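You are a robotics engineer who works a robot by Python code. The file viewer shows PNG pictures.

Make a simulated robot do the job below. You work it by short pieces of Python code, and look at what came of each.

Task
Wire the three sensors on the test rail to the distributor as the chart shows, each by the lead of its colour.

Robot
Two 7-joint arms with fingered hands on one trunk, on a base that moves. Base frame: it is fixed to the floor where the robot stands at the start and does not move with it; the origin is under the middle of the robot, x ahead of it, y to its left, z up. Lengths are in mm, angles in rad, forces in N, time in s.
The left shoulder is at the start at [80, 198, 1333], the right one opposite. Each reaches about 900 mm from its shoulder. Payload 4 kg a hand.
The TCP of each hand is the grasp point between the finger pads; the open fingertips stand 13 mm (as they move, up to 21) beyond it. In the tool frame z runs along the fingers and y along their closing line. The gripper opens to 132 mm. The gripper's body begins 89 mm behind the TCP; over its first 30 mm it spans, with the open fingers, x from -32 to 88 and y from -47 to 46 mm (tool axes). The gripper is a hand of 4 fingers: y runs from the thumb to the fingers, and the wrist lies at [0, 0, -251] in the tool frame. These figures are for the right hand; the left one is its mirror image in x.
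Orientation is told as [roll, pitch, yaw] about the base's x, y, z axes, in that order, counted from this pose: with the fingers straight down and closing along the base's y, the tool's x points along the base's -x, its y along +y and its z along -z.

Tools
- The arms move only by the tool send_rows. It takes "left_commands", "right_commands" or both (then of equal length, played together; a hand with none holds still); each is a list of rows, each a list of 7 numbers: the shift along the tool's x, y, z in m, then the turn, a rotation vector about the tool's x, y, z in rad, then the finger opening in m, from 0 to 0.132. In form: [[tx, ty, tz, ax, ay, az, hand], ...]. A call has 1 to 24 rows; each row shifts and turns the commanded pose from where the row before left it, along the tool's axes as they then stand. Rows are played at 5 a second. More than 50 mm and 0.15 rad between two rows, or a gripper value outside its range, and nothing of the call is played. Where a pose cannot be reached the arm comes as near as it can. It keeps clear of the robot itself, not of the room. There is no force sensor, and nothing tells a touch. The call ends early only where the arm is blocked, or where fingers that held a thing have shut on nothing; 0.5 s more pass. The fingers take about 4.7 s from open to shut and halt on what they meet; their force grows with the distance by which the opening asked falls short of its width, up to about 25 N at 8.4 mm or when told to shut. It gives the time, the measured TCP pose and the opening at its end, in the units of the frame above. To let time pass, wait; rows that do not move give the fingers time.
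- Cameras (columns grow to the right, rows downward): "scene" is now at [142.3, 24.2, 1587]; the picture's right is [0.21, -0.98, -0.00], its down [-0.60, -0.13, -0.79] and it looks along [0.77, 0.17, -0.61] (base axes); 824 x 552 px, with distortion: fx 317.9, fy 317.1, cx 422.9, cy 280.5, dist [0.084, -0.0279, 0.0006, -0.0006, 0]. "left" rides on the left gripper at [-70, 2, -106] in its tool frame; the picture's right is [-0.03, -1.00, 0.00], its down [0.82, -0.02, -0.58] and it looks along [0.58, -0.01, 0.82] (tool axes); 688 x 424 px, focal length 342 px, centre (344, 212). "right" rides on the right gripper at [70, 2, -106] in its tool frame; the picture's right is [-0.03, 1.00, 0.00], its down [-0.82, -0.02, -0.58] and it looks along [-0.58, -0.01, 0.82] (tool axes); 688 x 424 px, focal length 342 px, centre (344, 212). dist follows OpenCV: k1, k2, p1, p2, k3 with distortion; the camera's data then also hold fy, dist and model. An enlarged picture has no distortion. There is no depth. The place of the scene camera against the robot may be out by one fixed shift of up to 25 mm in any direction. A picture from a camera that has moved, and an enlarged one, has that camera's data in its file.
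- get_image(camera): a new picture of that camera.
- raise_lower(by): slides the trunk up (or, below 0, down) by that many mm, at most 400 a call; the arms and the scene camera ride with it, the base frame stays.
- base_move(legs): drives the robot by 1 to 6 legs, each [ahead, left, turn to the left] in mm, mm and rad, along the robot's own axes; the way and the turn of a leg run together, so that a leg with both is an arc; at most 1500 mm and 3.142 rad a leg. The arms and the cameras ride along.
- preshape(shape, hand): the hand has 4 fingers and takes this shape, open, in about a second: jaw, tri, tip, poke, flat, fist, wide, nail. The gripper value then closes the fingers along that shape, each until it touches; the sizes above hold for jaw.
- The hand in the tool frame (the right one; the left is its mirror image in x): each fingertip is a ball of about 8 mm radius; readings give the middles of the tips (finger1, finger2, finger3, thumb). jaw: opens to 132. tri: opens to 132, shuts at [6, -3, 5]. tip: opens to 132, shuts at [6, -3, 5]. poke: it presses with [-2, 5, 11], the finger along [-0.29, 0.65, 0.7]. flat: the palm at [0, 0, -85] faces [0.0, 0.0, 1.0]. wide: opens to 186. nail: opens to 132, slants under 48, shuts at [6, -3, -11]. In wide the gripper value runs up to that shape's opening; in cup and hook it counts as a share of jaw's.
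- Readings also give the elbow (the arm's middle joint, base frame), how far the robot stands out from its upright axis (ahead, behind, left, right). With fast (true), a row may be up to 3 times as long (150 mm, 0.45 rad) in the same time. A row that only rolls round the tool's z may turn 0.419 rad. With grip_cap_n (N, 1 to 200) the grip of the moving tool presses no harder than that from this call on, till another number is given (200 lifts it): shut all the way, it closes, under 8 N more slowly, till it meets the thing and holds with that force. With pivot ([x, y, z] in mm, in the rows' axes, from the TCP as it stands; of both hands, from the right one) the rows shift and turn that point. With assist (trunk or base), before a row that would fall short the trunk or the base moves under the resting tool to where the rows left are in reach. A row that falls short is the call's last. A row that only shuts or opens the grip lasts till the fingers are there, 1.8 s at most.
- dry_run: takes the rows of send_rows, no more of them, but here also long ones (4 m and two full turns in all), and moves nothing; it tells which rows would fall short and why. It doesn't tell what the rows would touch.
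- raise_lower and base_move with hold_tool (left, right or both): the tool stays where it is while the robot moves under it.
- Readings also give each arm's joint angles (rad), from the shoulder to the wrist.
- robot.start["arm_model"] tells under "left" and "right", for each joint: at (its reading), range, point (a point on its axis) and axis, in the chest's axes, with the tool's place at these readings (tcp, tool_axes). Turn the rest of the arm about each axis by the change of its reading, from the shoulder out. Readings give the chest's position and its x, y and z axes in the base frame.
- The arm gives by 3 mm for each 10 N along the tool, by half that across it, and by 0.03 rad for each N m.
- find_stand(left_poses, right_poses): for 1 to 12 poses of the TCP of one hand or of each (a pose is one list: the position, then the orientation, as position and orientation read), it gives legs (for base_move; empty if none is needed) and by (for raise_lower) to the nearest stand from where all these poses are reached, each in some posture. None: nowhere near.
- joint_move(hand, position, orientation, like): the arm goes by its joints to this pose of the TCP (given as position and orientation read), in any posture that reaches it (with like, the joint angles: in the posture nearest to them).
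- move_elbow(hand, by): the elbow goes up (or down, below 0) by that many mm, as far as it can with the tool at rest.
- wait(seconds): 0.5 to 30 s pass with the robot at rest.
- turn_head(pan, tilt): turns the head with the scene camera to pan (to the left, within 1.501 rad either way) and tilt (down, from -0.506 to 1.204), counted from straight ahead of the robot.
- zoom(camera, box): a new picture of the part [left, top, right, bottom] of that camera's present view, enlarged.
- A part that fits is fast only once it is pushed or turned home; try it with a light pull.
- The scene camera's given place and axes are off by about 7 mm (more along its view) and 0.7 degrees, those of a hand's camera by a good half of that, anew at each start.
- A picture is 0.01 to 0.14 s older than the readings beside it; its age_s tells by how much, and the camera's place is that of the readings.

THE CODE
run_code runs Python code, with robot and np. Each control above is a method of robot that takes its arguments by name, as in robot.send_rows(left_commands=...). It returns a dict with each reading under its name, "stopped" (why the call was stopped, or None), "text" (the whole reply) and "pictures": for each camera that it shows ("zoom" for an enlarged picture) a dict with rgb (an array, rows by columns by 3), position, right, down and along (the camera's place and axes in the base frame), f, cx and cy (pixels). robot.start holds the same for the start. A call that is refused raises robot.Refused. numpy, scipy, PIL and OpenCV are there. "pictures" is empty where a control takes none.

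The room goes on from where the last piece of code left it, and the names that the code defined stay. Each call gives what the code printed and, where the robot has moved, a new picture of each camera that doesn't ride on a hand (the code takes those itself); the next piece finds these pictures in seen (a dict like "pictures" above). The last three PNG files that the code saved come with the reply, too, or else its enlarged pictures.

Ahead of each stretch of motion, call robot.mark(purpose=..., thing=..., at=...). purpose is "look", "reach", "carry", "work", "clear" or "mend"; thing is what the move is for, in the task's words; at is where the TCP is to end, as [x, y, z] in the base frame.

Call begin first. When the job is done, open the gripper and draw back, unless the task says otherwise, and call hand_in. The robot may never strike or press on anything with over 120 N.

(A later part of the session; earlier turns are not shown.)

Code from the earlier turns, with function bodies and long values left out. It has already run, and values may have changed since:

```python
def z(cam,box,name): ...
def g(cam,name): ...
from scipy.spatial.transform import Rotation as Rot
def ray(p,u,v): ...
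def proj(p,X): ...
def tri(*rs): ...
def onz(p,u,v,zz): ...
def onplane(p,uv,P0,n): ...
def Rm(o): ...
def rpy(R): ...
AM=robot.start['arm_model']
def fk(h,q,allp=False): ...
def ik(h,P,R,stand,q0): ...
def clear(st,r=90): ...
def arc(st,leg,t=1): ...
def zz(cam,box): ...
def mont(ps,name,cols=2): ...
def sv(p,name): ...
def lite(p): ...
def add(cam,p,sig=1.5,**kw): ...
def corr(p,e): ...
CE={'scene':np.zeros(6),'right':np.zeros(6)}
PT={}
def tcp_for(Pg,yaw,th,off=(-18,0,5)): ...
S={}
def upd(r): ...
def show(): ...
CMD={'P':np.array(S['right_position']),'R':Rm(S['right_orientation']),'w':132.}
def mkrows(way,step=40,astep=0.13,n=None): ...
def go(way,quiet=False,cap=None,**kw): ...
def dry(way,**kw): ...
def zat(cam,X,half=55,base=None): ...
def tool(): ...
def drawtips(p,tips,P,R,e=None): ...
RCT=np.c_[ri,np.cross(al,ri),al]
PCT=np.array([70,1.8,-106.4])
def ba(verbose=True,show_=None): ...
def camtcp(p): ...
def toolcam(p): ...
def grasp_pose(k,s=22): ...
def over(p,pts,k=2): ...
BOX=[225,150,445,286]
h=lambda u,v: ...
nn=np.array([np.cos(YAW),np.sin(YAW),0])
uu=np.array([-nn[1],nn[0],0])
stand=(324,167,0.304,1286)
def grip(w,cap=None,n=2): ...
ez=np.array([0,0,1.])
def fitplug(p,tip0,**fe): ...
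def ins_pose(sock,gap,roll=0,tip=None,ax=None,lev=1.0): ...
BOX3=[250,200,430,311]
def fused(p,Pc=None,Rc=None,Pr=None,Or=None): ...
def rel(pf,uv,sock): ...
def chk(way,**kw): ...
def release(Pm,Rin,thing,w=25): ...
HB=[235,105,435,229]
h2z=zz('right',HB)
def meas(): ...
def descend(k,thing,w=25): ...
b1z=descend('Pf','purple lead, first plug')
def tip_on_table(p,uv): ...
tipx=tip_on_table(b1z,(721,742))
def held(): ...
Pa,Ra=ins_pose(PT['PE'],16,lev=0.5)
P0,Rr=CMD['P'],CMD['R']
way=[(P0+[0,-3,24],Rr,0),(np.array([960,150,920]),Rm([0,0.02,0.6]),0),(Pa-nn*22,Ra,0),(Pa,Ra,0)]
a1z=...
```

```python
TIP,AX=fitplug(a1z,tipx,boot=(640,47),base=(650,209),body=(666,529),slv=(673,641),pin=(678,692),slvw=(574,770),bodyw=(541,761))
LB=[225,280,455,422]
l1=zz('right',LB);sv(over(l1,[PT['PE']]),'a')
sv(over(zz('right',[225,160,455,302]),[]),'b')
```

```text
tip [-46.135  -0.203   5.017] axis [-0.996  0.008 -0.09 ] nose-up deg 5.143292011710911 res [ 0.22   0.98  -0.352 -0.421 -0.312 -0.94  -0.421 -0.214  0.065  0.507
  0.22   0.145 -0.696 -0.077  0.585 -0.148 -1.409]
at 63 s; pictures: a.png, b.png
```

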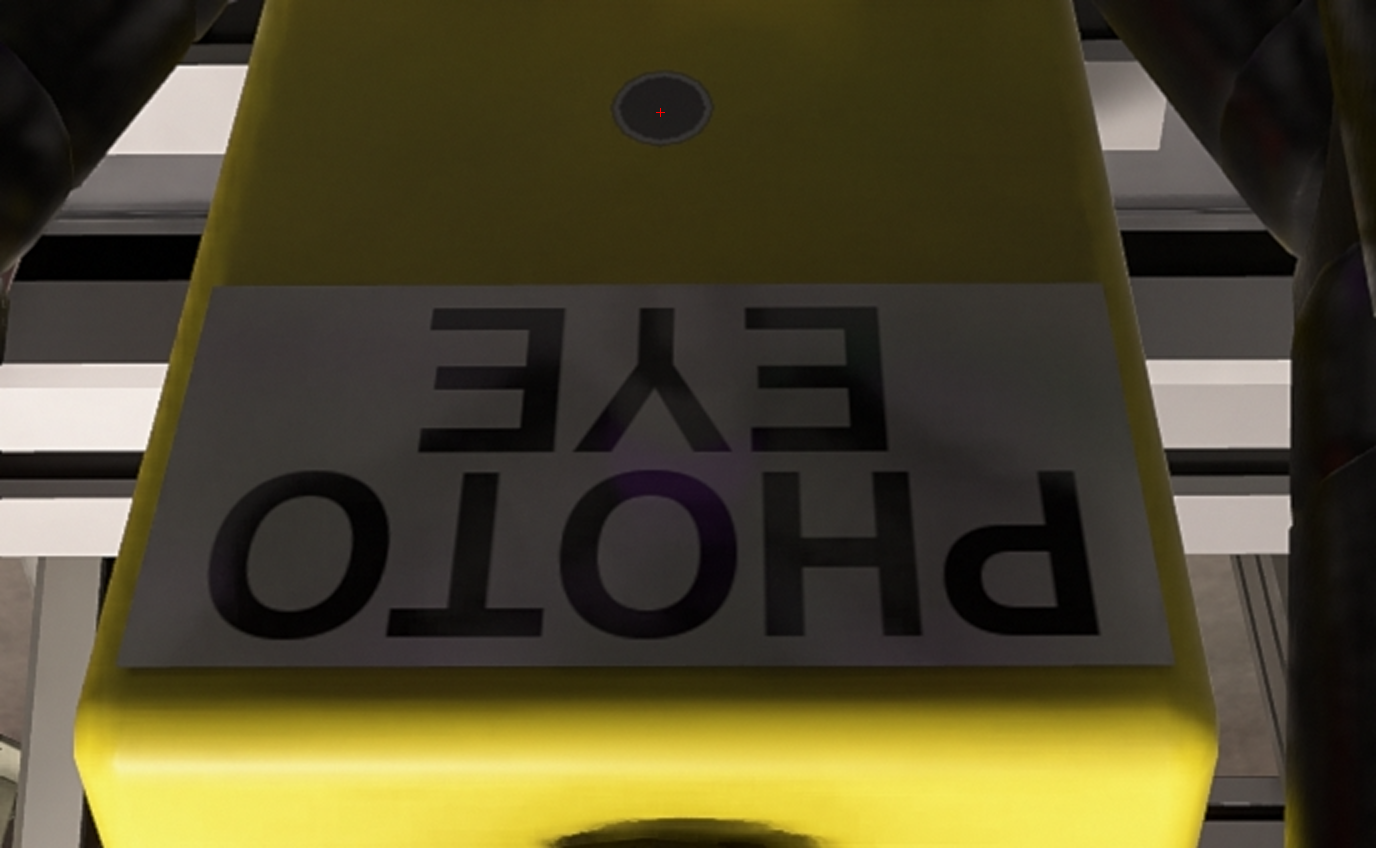

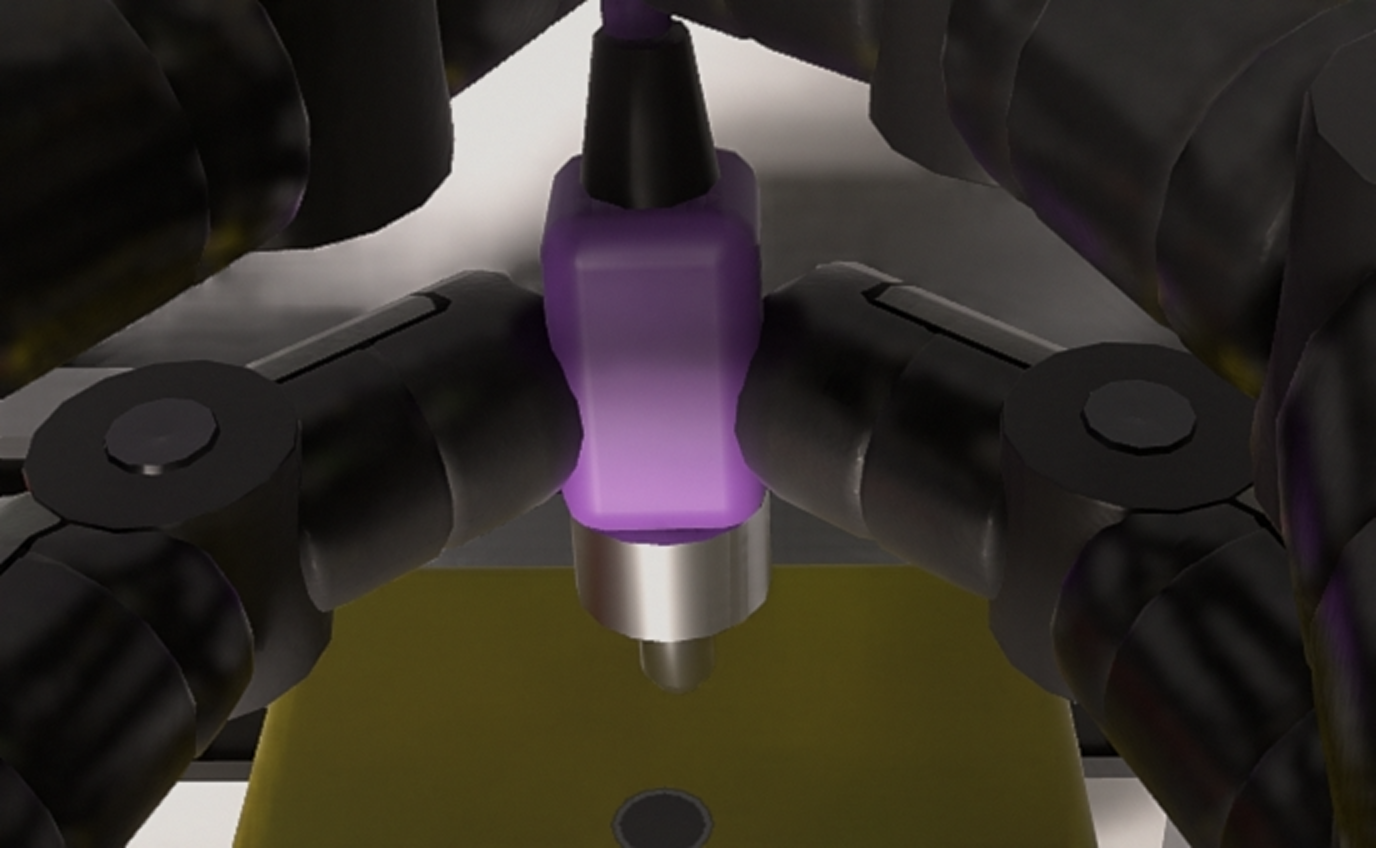

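```python
def sock_rel(p,uv,a=None,b=None,width=None,sock=None):
    P,R=meas();q=dict(p);q['position']=P+R@PCT;q['right'],q['down'],q['along']=(R@RCT).T;q=corr(q,CE['right'])
    X=onplane(q,uv,sock,nn);e0=X-(P+R@TIP)
    print('by map   : along %.2f left %.2f up %.2f'%(e0@nn,e0@uu,e0[2]),X-sock)
    if a is not None:
        w=np.linalg.norm(onplane(q,a,sock,nn)-onplane(q,b,sock,nn));X=q['position']+(X-q['position'])*width/w
        e0=X-(P+R@TIP);print('by scale : along %.2f left %.2f up %.2f'%(e0@nn,e0@uu,e0[2]),w,X-sock)
    return e0,R
def mouth(e,R,levp=0.0):
    """commanded pose with the tip at the mouth; takes out the yaw error and levp of the pitch error"""
    a=R@AX;c=np.cross(a,nn);rv=ez*(c@ez)+uu*(c@uu)*levp
    print('plug off axis: yaw %.3f pitch %.3f'%(c@ez,c@uu))
    Rin=Rot.from_rotvec(rv).as_matrix()@CMD['R']
    return CMD['P']+e+CMD['R']@TIP-Rin@TIP,Rin
e,R=sock_rel(l1,h(662.5,108),h(213,288),h(1104,282),63.9,PT['PE'])
add('right',fused(l1),1,PE=h(662.5,108))
Pm,Rin=mouth(e,R)
robot.mark(purpose='work',thing='purple plug into the photo eye',at=list(Pm+nn*11))
go([(Pm-nn*4,Rin,0),(Pm+nn*3.5,Rin,0)],step=3)
sv(over(zz('right',BOX3),[]),'a')
```

```text
by map   : along 15.52 left -1.61 up -0.75 [-0.035 -0.241  0.818]
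by scale : along 15.56 left -1.61 up -0.79 63.878092486149825 [ 0.005 -0.249  0.778]
plug off axis: yaw -0.024 pitch 0.041
t 68.5 P [1019.8, 42.2, 924.1] O [0.001, 0.055, -0.154] w 0.0 
 q [0.236, 0.63, 0.628, 0.564, 2.255, 2.388, 0.895] chest [324.7, 167.7, 1289.2] 
 tips [[18.1, 3.1, 4.9], [-17.5, 11.5, 4.6], [-17.9, -12.0, 4.1], [18.8, -6.9, 5.3]]
 err [-0.104 -0.849  1.301] [0.002 0.005 0.002]
at 69 s; pictures: scene, a.png
```

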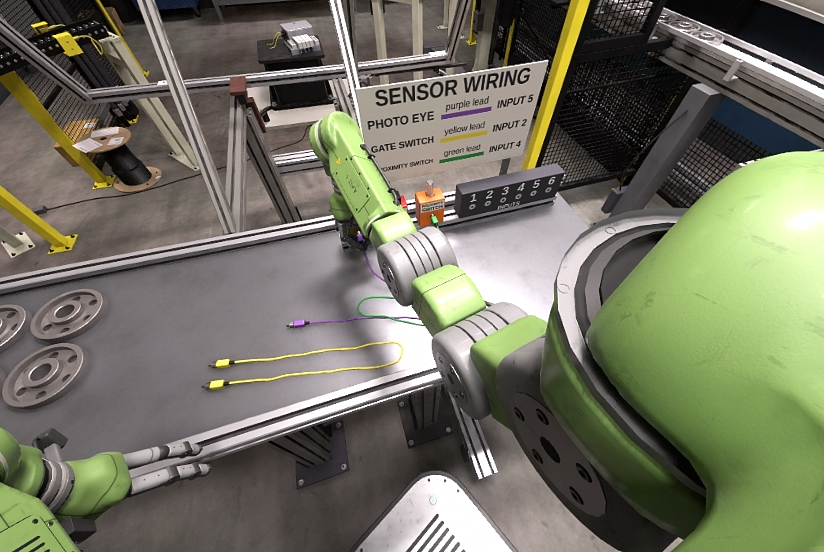

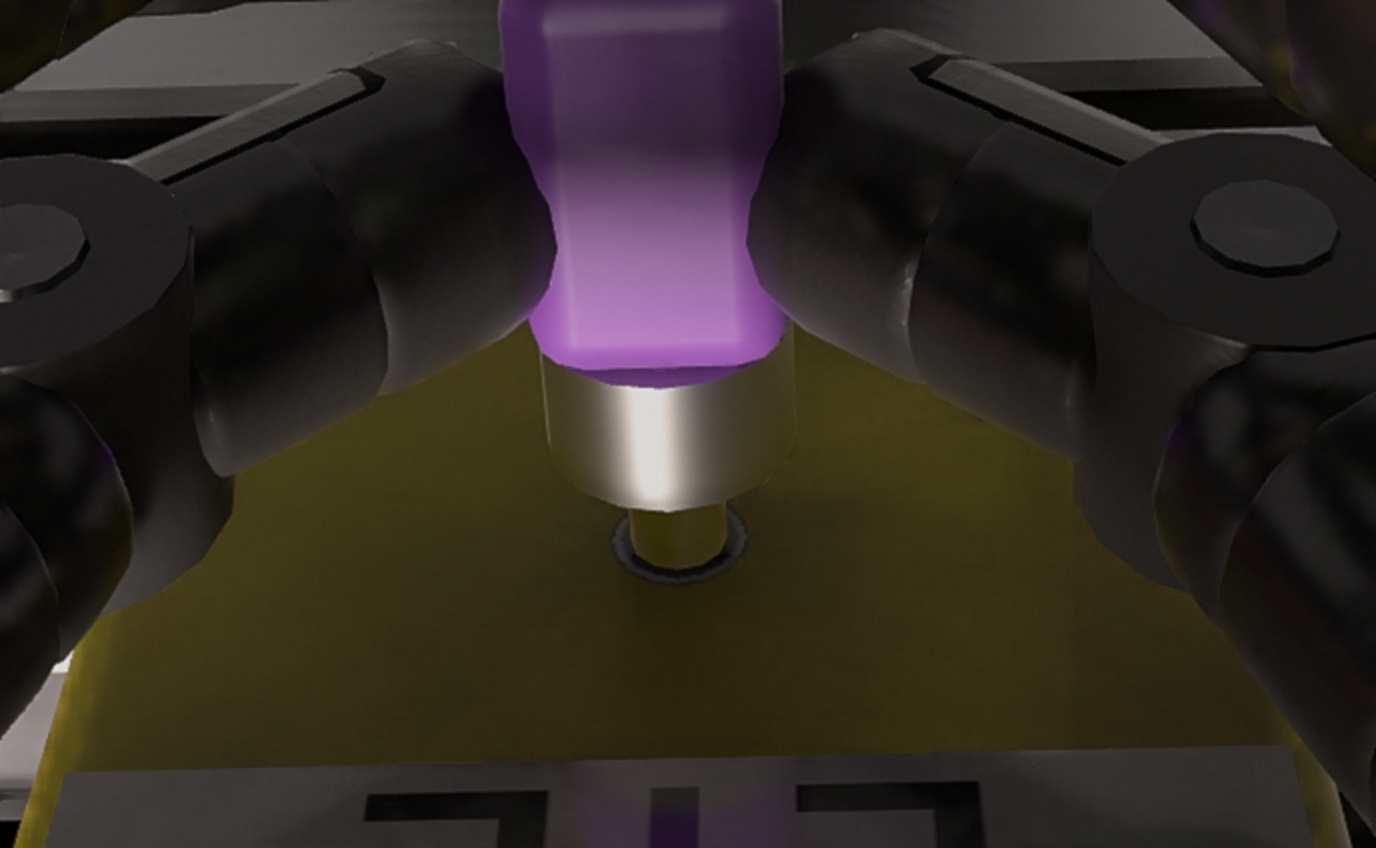

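```python
def press(Pm,Rin,d=18.5,back=8.5):
    go([(Pm+nn*d,Rin,0)],step=2)
    sv(over(zz('right',BOX3),[]),'a')
    if back is not None:
        go([(Pm+nn*back,Rin,0)],step=3)
        sv(over(zz('right',BOX3),[]),'b')
press(Pm,Rin)
```

```text
t 73.9 P [1028.8, 43.4, 923.8] O [0.004, 0.06, -0.16] w 0.0 
 q [0.241, 0.731, 0.52, 0.527, 2.299, 2.33, 0.935] chest [320.9, 167.7, 1289.5] 
 tips [[18.1, 3.1, 4.9], [-18.0, 11.4, 3.8], [-17.9, -12.0, 4.1], [18.8, -6.9, 5.3]]
 err [-5.947  2.518  1.001] [ 0.005  0.01  -0.005]
t 75.0 P [1027.5, 42.4, 924.0] O [0.002, 0.051, -0.158] w 0.0 
 q [0.237, 0.67, 0.585, 0.555, 2.272, 2.363, 0.913] chest [326.1, 167.8, 1289.4] 
 tips [[18.1, 3.1, 4.9], [-18.0, 11.4, 3.8], [-17.9, -12.0, 4.1], [18.8, -6.9, 5.3]]
 err [2.648 0.073 1.201] [ 0.002  0.001 -0.003]
at 75 s; pictures: scene, a.png, b.png
```

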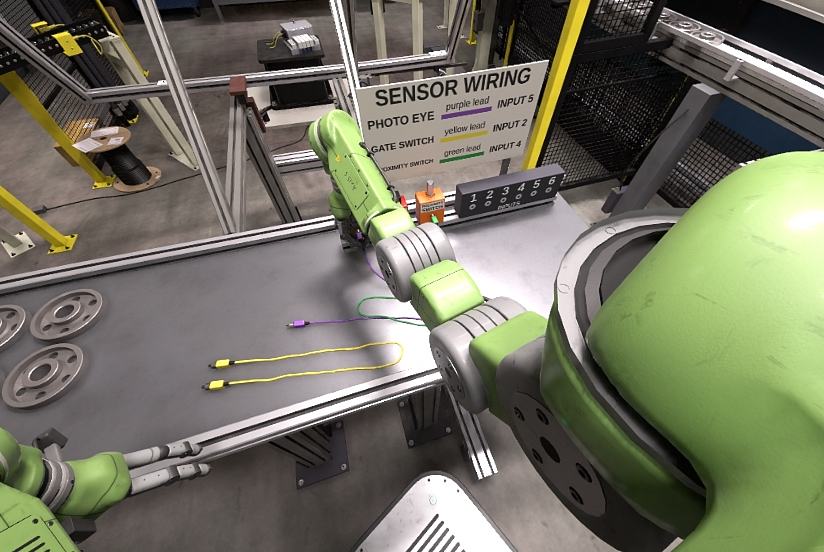

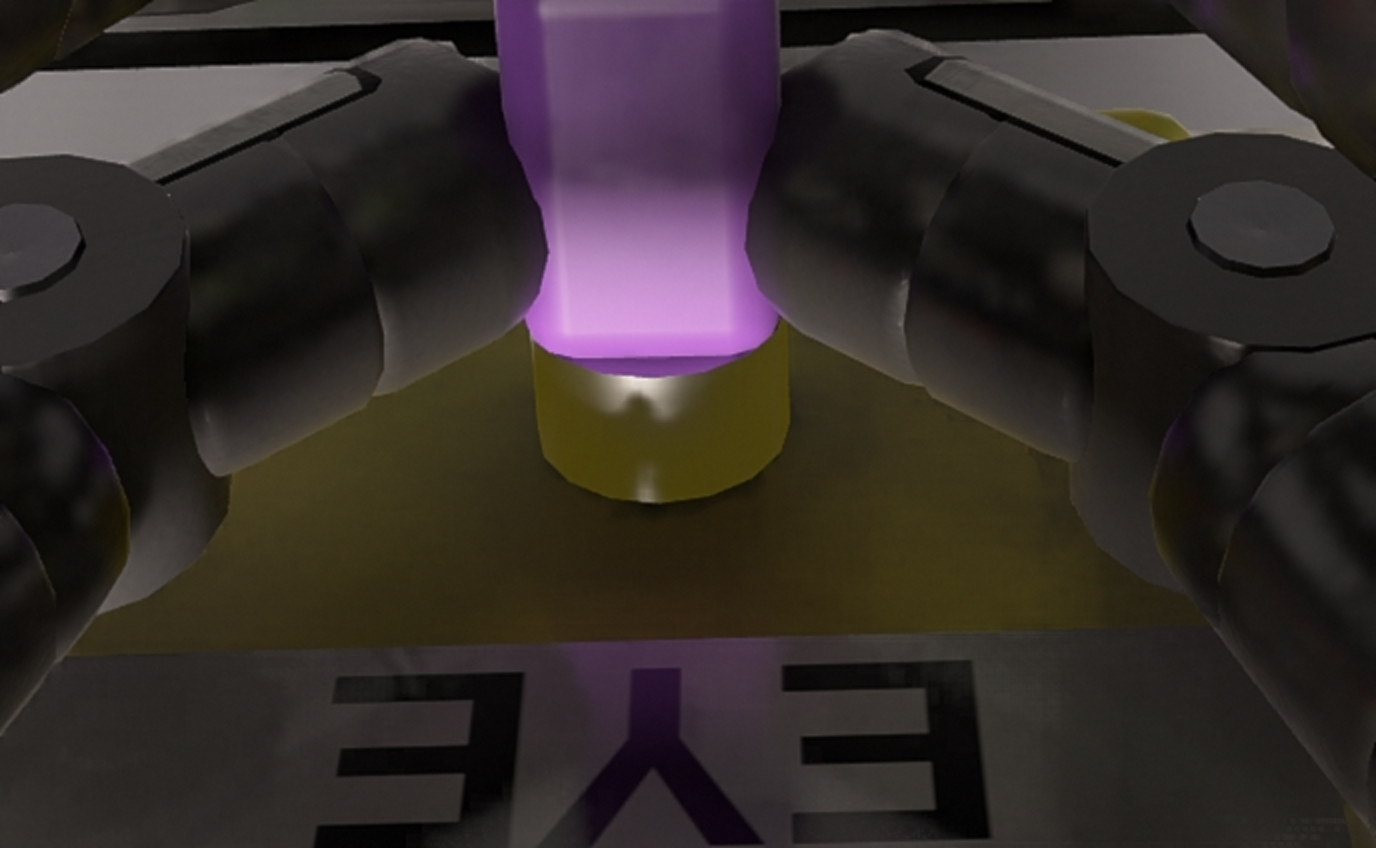

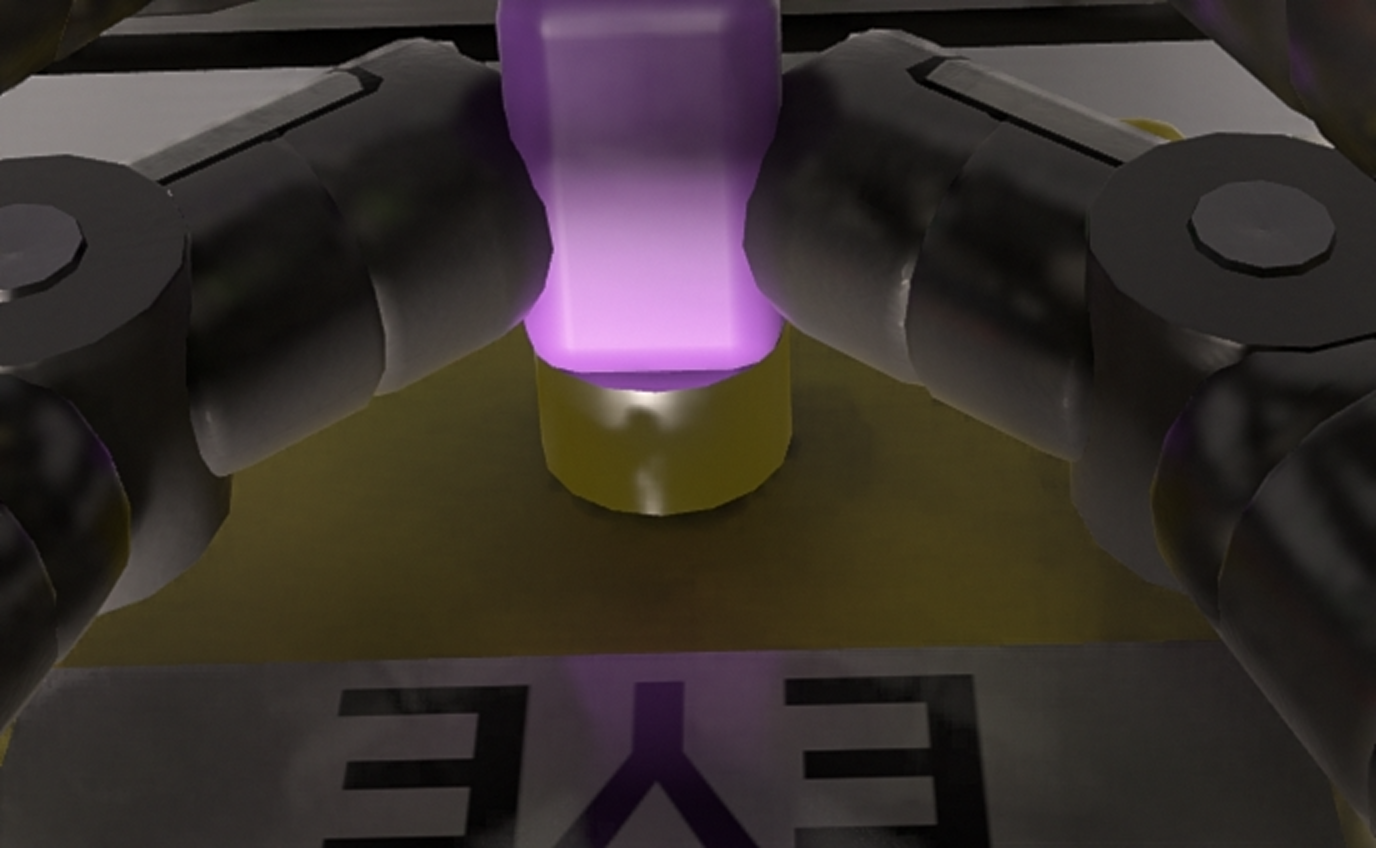

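```python
s=ba(show_=['PE','I'])
sp=zz('scene',[268,304,328,344]);sv(sp,'a')
sv(zz('scene',[270,220,560,400]),'b')
```

```text
I1 [1017.296 -275.918  916.599] [0.89  0.754 0.834]
I2 [1010.553 -321.534  916.561] [0.909 0.858 0.834]
I3 [1003.839 -367.379  916.556] [0.954 0.975 0.835]
I4 [ 997.249 -412.949  916.571] [0.985 1.103 0.835]
I5 [ 990.487 -458.522  916.526] [1.02  1.244 0.835]
I6 [ 983.835 -504.169  916.516] [1.059 1.397 0.835]
PE [1062.887   36.836  916.576] [0.947 0.482 0.833]
cost 24.938692356635354 132 {'scene': array([-6.168, -2.483, 18.95 , 19.206, -6.938,  1.092]), 'right': array([ 4.174,  3.165,  6.063,  1.891, -4.721, -1.826])} [0.327 0.308 0.237 0.002 0.002 0.001]
at 75 s; pictures: a.png, b.png
```

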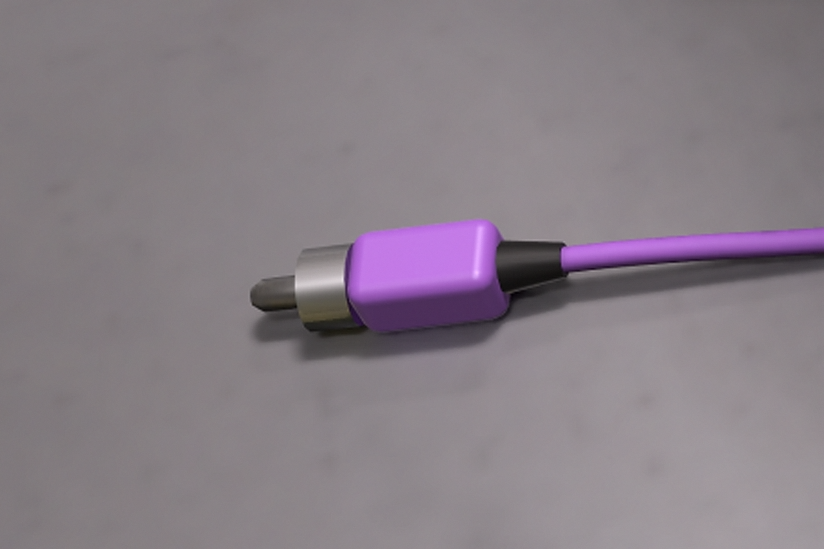

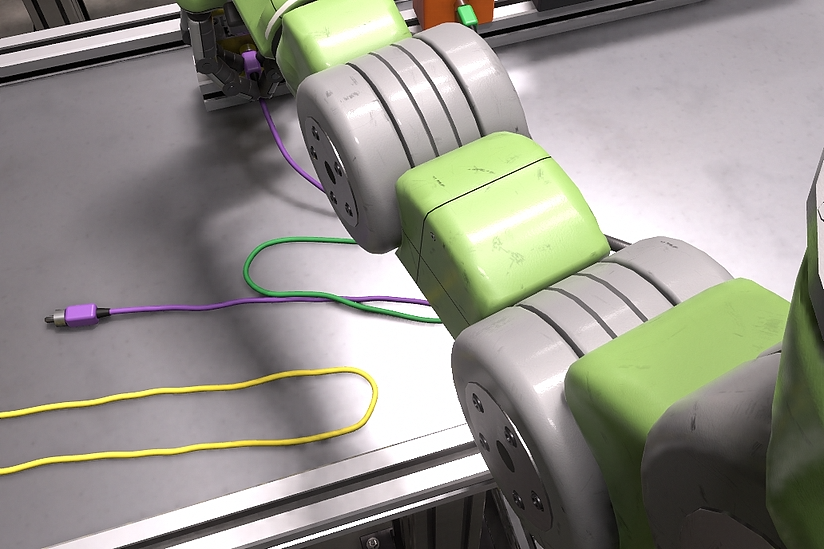

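```python
ZA=848.3
def setplug(k,p,cam,t,b):
    q=corr(p,CE[cam]);PT[k+'_t']=onz(q,*t,ZA);PT[k+'_b']=onz(q,*b,ZA)
    d=PT[k+'_t']-PT[k+'_b'];print(k,PT[k+'_t'],PT[k+'_b'],np.linalg.norm(d),np.degrees(np.arctan2(d[1],d[0])))
setplug('P2',sp,'scene',(253,296),(565,259))
release(Pm,Rin,'purple plug in the photo eye')
Pg,Rg=grasp_pose('P2')
way=[(CMD['P']-nn*25+[0,0,25],Rin,25),(np.array([930,130,935]),Rm([0,0,0.6]),25),(Pg+[0,0,35],Rg,25)]
if chk(way,step=35):
    robot.mark(purpose='reach',thing='purple lead, second plug',at=list(Pg))
    go(way,step=35)
    h2z=zz('right',HB);sv(over(h2z,[PT['P2_t'],PT['P2_b']]),'c');print(camtcp(h2z))
    sv(zz('scene',[320,170,590,350]),'b')
```

```text
P2 [910.671 267.547 848.3  ] [894.99  218.394 848.3  ] 51.59430225427568 72.3066983041705
 err [0.175 0.034 1.401] [0.003 0.004 0.   ]
t 77.5 P [1027.6, 42.1, 923.9] O [0.001, 0.052, -0.156] w 25.3 
 q [0.237, 0.679, 0.574, 0.553, 2.276, 2.358, 0.915] chest [325.4, 167.4, 1290.3] 
 tips [[17.4, 21.0, 4.9], [-18.0, 20.7, 5.6], [-18.0, -21.7, 5.0], [18.7, -20.3, 4.9]]
t 81.0 P [897.0, 223.8, 895.2] O [-0.003, -0.006, 1.264] w 25.3 
 q [-0.164, 0.098, 1.105, 0.653, 2.271, 2.347, -0.099] chest [324.7, 168.2, 1290.3] 
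 tips [[17.4, 21.0, 4.9], [-18.0, 20.7, 5.6], [-18.0, -21.7, 5.0], [18.7, -20.3, 4.9]]
 err [0.734 1.408 2.9  ] [ 0.005 -0.005  0.002]
(array([896.792, 224.748, 894.621]), array([-0.001, -0.004,  1.265]))
at 81 s; pictures: scene, c.png, b.png
```

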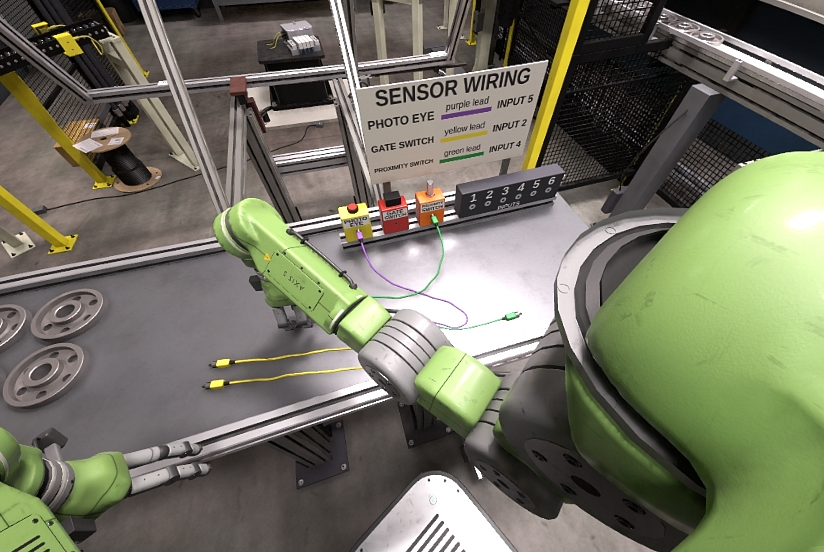

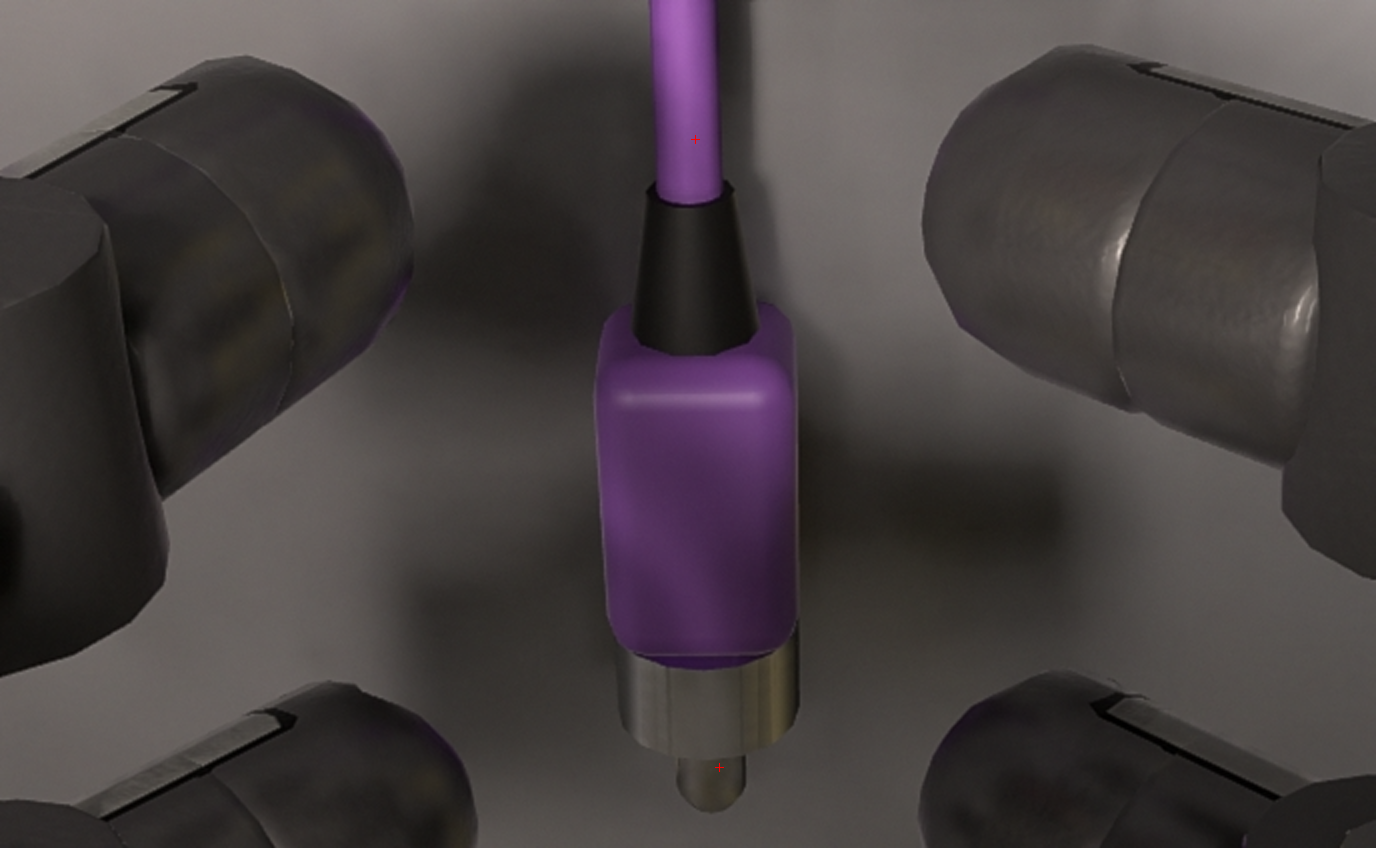

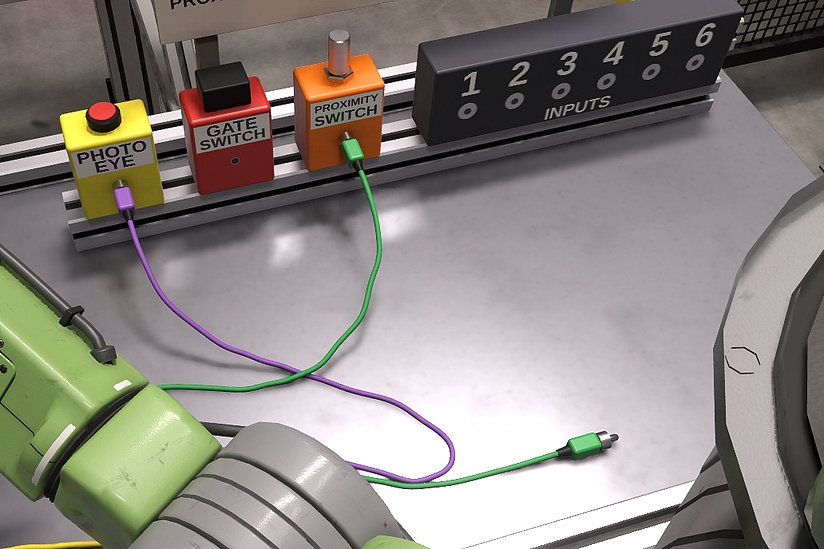

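```python
setplug('P2',h2z,'right',h(690,191),h(712,804))
b1z=descend('P2','purple lead, second plug')
P,R=meas();tipx=R.T@(PT['P2_t']-P);print(tipx)
if abs(tipx[0]+47.5)<2.5 and abs(tipx[1])<2 and tipx[2]<10:
    grip(0,n=3);c1z=zz('right',BOX);sv(over(c1z,[]),'b')
```

```text
P2 [896.514 221.715 848.3  ] [912.462 270.858 848.3  ] 51.666362910731195 -107.9797258788709
 err [1.444 2.568 2.4  ] [ 0.004 -0.     0.003]
offset [1.566 1.688 2.686]
t 87.9 P [910.9, 266.0, 856.6] O [-0.004, 0.003, -1.885] w 25.3 
 q [-0.223, 0.269, 1.148, 0.194, 2.501, 1.967, -2.948] chest [324.9, 168.0, 1285.3] 
 tips [[17.4, 21.0, 4.9], [-18.0, 20.7, 5.6], [-18.0, -21.7, 5.0], [18.7, -20.3, 4.9]]
 err [1.31  0.857 1.986] [ 0.004  0.003 -0.   ]
at [910.609 265.588 856.748] aim [911.156 266.832 857.3  ]
[-46.101   0.183   8.34 ]
t 89.8 P [911.2, 266.1, 857.0] O [-0.004, 0.003, -1.883] w 4.4 
 q [-0.223, 0.267, 1.15, 0.194, 2.501, 1.967, -2.948] chest [324.9, 168.1, 1285.3] 
 tips [[17.9, 6.6, 4.1], [-18.7, 13.4, 4.7], [-17.9, -13.0, 4.9], [19.3, -6.0, 4.6]]
at 90 s; pictures: scene, a.png, b.png
```

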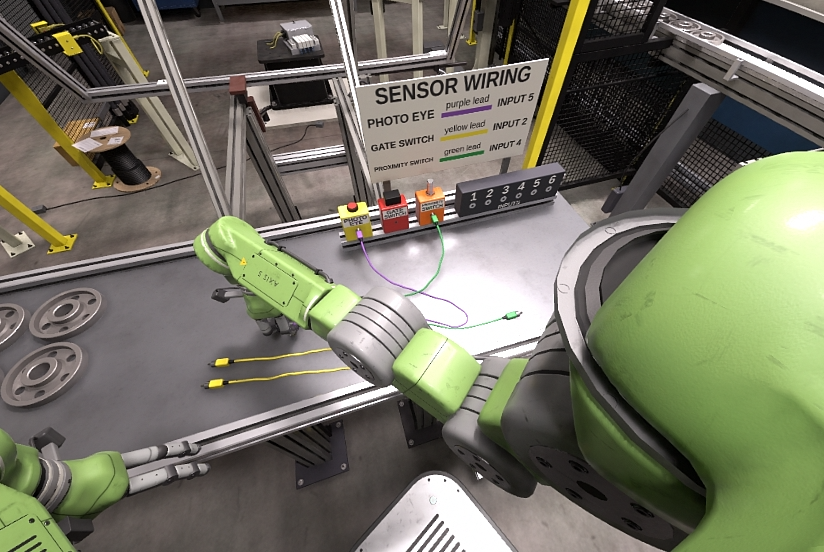

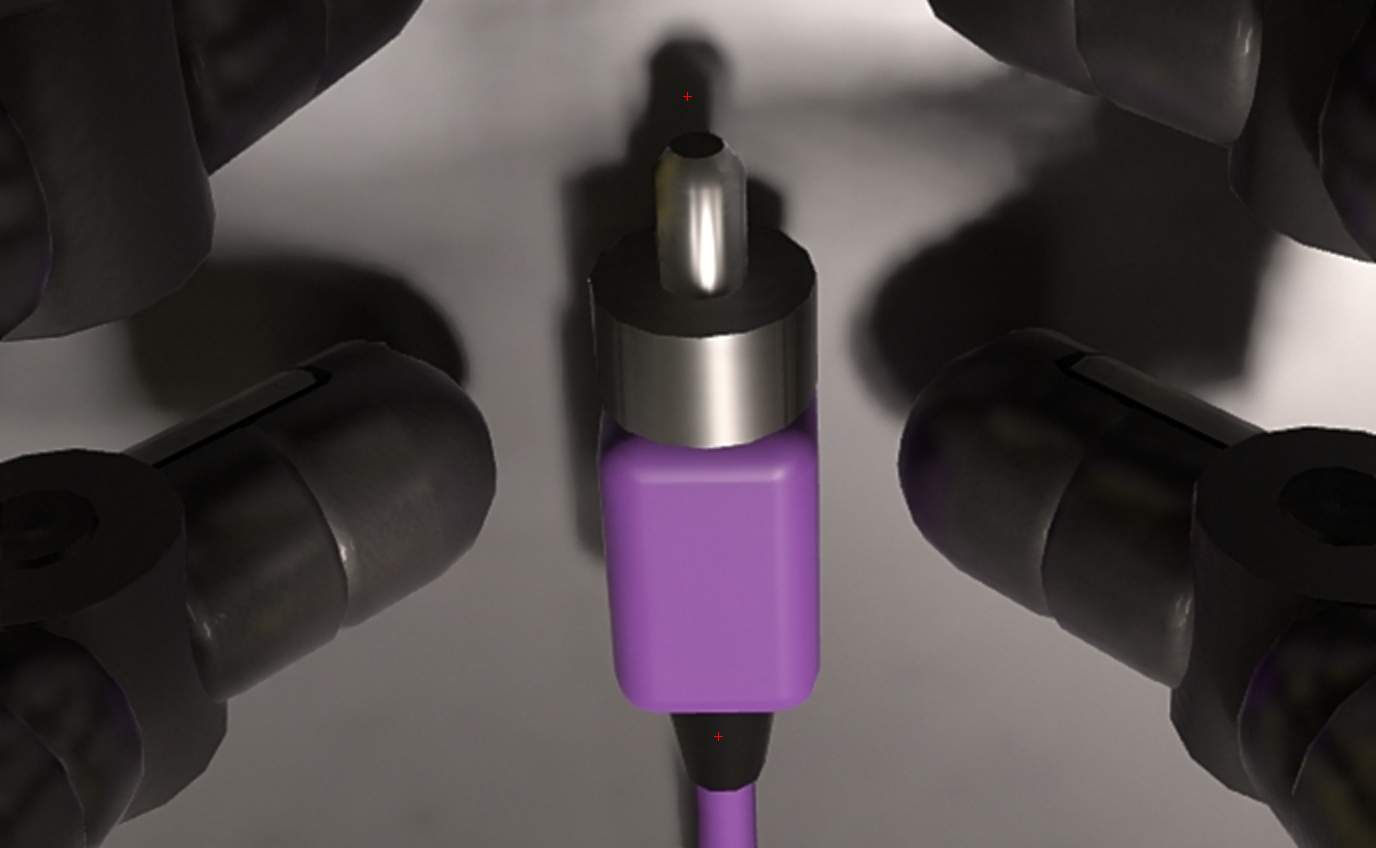

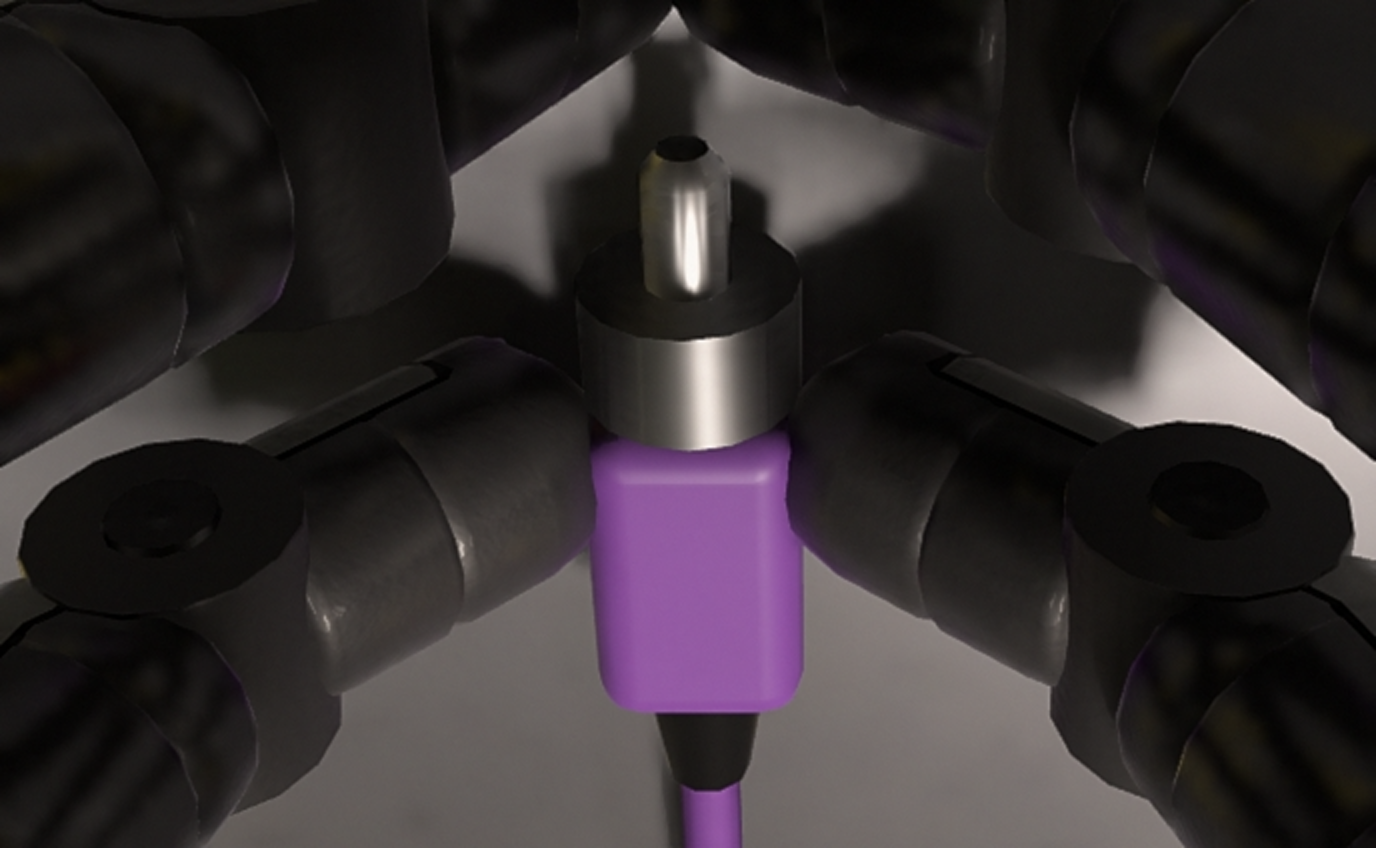

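```python
setplug('P2',c1z,'right',t=h(682,148),b=h(712,768))
Pg,Rg=grasp_pose('P2');print(Pg,rpy(Rg))
assert 1.1<rpy(Rg)[2]<1.45
def descend(k,thing,w=25,purpose='reach'):
    Pg,Rg=grasp_pose(k)
    assert Rot.from_matrix(Rg@CMD['R'].T).magnitude()<0.25 and np.linalg.norm((Pg-CMD['P'])[:2])<15
    robot.mark(purpose=purpose,thing=thing,at=list(Pg))
    go([(Pg+[0,0,9],Rg,w)],step=7,quiet=True)
    P,R=meas();er=P-CMD['P'];print('offset',er)
    go([(Pg-er,Rg,w)],step=3)
    print('at',meas()[0],'aim',Pg)
    p=zz('right',BOX);sv(over(p,[PT[k+'_t'],PT[k+'_b']]),'a');return p
CMD['P']=CMD['P']+[0.8,0.5,1.8]
robot.mark(purpose='mend',thing='purple lead, second plug',at=list(Pg+[0,0,28]))
grip(25,n=2)
way=[(CMD['P']+[0,0,22],CMD['R'],25),((CMD['P']+Pg)/2+[0,0,28],Rm([0,0,2.83]),25),(Pg+[0,0,28],Rg,25)]
if chk(way,step=20,astep=0.145):
    go(way,step=20,astep=0.145)
    h2z=zz('right',[235,118,435,242]);sv(over(h2z,[PT['P2_t'],PT['P2_b']]),'c');print(camtcp(h2z))
```

```text
P2 [911.125 267.669 848.3  ] [895.148 218.639 848.3  ] 51.567724712945605 71.95127375530573
[896.444 222.617 857.3  ] [0.    0.    1.256]
t 91.0 P [911.2, 266.1, 857.1] O [-0.004, 0.003, -1.883] w 26.9 
 q [-0.223, 0.269, 1.15, 0.194, 2.501, 1.967, -2.948] chest [324.9, 168.1, 1285.3] 
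 tips [[18.0, 19.9, 4.5], [-17.6, 21.1, 4.8], [-17.9, -21.1, 4.8], [18.7, -21.7, 4.9]]
t 96.1 P [898.1, 222.2, 886.5] O [-0.003, -0.002, 1.255] w 26.9 
 q [-0.162, 0.134, 0.963, 0.799, 2.213, 2.426, -0.148] chest [324.9, 167.8, 1285.3] 
 tips [[18.0, 19.9, 4.5], [-17.6, 21.1, 4.8], [-17.9, -21.1, 4.8], [18.7, -21.7, 4.9]]
 err [ 1.656 -0.417  1.2  ] [ 0.001 -0.003 -0.001]
(array([897.588, 223.152, 885.857]), array([-0.004, -0.005,  1.256]))
at 96 s; pictures: scene, c.png
```

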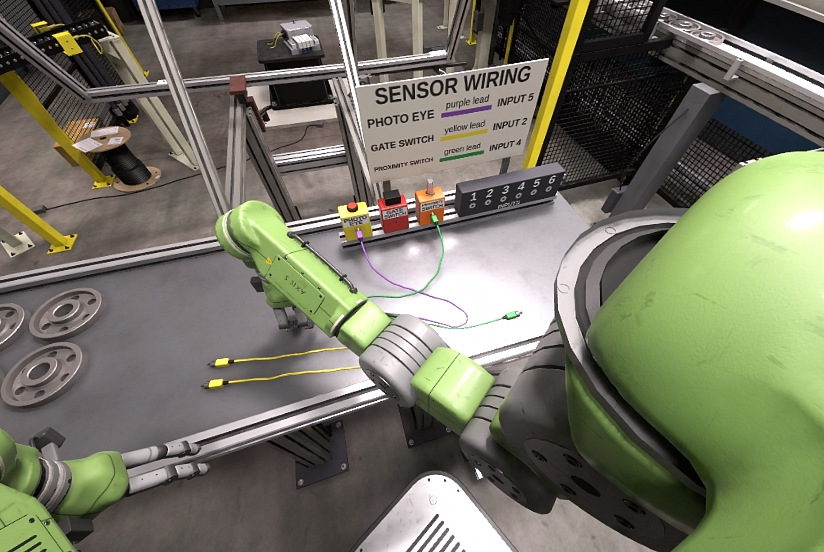

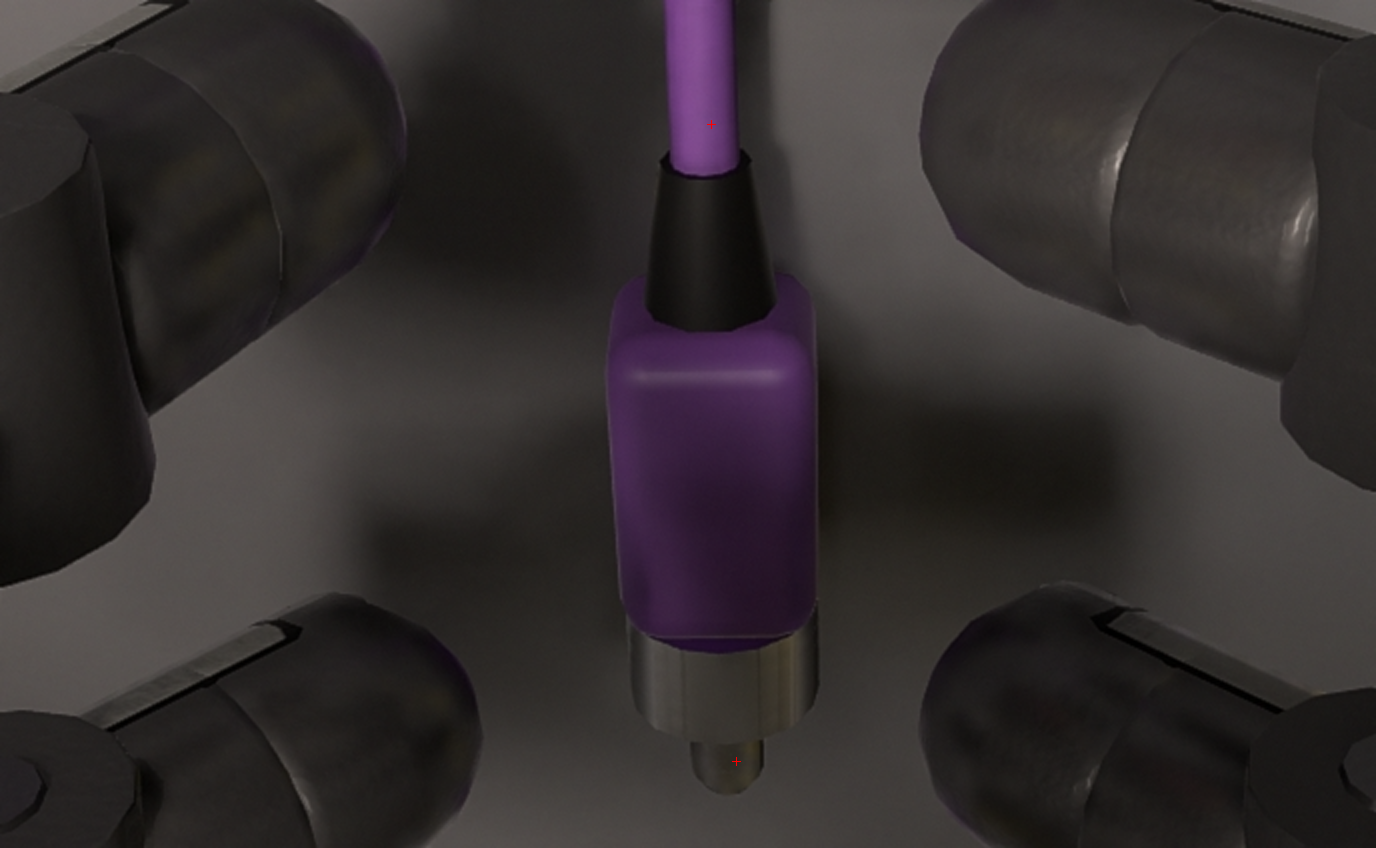

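```python
setplug('P2',h2z,'right',t=h(728,786),b=h(705,162))
b1z=descend('P2','purple lead, second plug')
P,R=meas();tipx=R.T@(PT['P2_t']-P);print(tipx)
if abs(tipx[0]+47.5)<2.5 and abs(tipx[1])<2 and tipx[2]<10:
    grip(0,n=3);c1z=zz('right',BOX);sv(over(c1z,[]),'b')
TIP=np.array([-46.6,-0.5,5]);AX=np.array([-0.996,0,-0.09])
for rl,lev in ((-20,0.3),(-24,0.3),(-28,0.3),(-28,0.5)):
    P,R=ins_pose(PT['I5'],-20,roll=np.radians(rl),lev=lev)
    print(rl,lev,*ik('right',P,R,stand,np.array(AM['right']['at'])))
    way=[(CMD['P']+[0,-3,30],CMD['R'],0),(np.array([930,100,985]),Rm([0,0,0.8]),0),(np.array([915,-140,1010]),Rm([-0.1,0,0.15]),0),(P-nn*75+[0,10,12],R,0),(P-nn*40,R,0),(P,R,0)]
    print(chk(way,step=48))
```

```text
P2 [912.573 269.765 848.3  ] [896.428 220.922 848.3  ] 51.441769055524105 71.70856545069222
 err [ 0.479 -1.435  1.1  ] [ 0.    -0.003  0.003]
offset [ 0.009 -1.04   0.495]
t 98.2 P [897.2, 226.2, 857.0] O [-0.001, -0.001, 1.255] w 26.9 
 q [-0.168, 0.154, 0.866, 0.826, 2.279, 2.332, -0.077] chest [324.8, 167.9, 1285.3] 
 tips [[18.0, 19.9, 4.5], [-17.6, 21.1, 4.8], [-17.9, -21.1, 4.8], [18.7, -21.7, 4.9]]
 err [-0.512  0.325  0.195] [ 0.001 -0.001  0.003]
at [897.922 226.219 857.611] aim [897.721 224.835 857.3  ]
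[-45.922  -0.422   9.409]
t 100.6 P [898.3, 226.6, 858.5] O [-0.003, -0.001, 1.255] w 0.0 
 q [-0.169, 0.157, 0.864, 0.824, 2.279, 2.33, -0.075] chest [324.5, 167.9, 1285.4] 
 tips [[17.3, 4.1, 6.1], [-17.8, 12.7, 3.6], [-17.3, -9.9, 3.8], [19.0, -4.2, 4.7]]
-20 0.3 [ 0.918  1.371 -0.21   0.329  2.33   1.613  0.674] 6.736122522570918
20 right hand would fall short: row 20 (row 20: the arm is stretched; short by 10.0 mm and 0.0 rad; the last pose is in reach with the trunk moved by -50.0 mm; with assist the robot looks for a place from which the rows are in reach)
right fingertips at the last pose, as now bent (base frame): [[946.0, -447.0, 915.0], [983.0, -444.0, 913.0], [980.0, -466.0, 921.0], [944.0, -455.0, 919.0]]
False
-24 0.3 [ 0.894  1.358 -0.207  0.329  2.27   1.589  0.726] 2.1816154120748195
20 right hand would fall short: row 20 (row 20: the arm is stretched; short by 4.0 mm and 0.0 rad; the last pose is in reach with the trunk moved by -50.0 mm; with assist the robot looks for a place from which the rows are in reach)
right fingertips at the last pose, as now bent (base frame): [[946.0, -447.0, 914.0], [983.0, -444.0, 912.0], [980.0, -465.0, 921.0], [944.0, -454.0, 919.0]]
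False
-28 0.3 [ 0.871  1.209 -0.042  0.356  2.189  1.626  0.731] 0.04725578865607555
True
-28 0.5 [ 0.867  1.344 -0.205  0.33   2.194  1.584  0.778] 1.3695368589313488
True
at 101 s; pictures: scene, a.png, b.png
```

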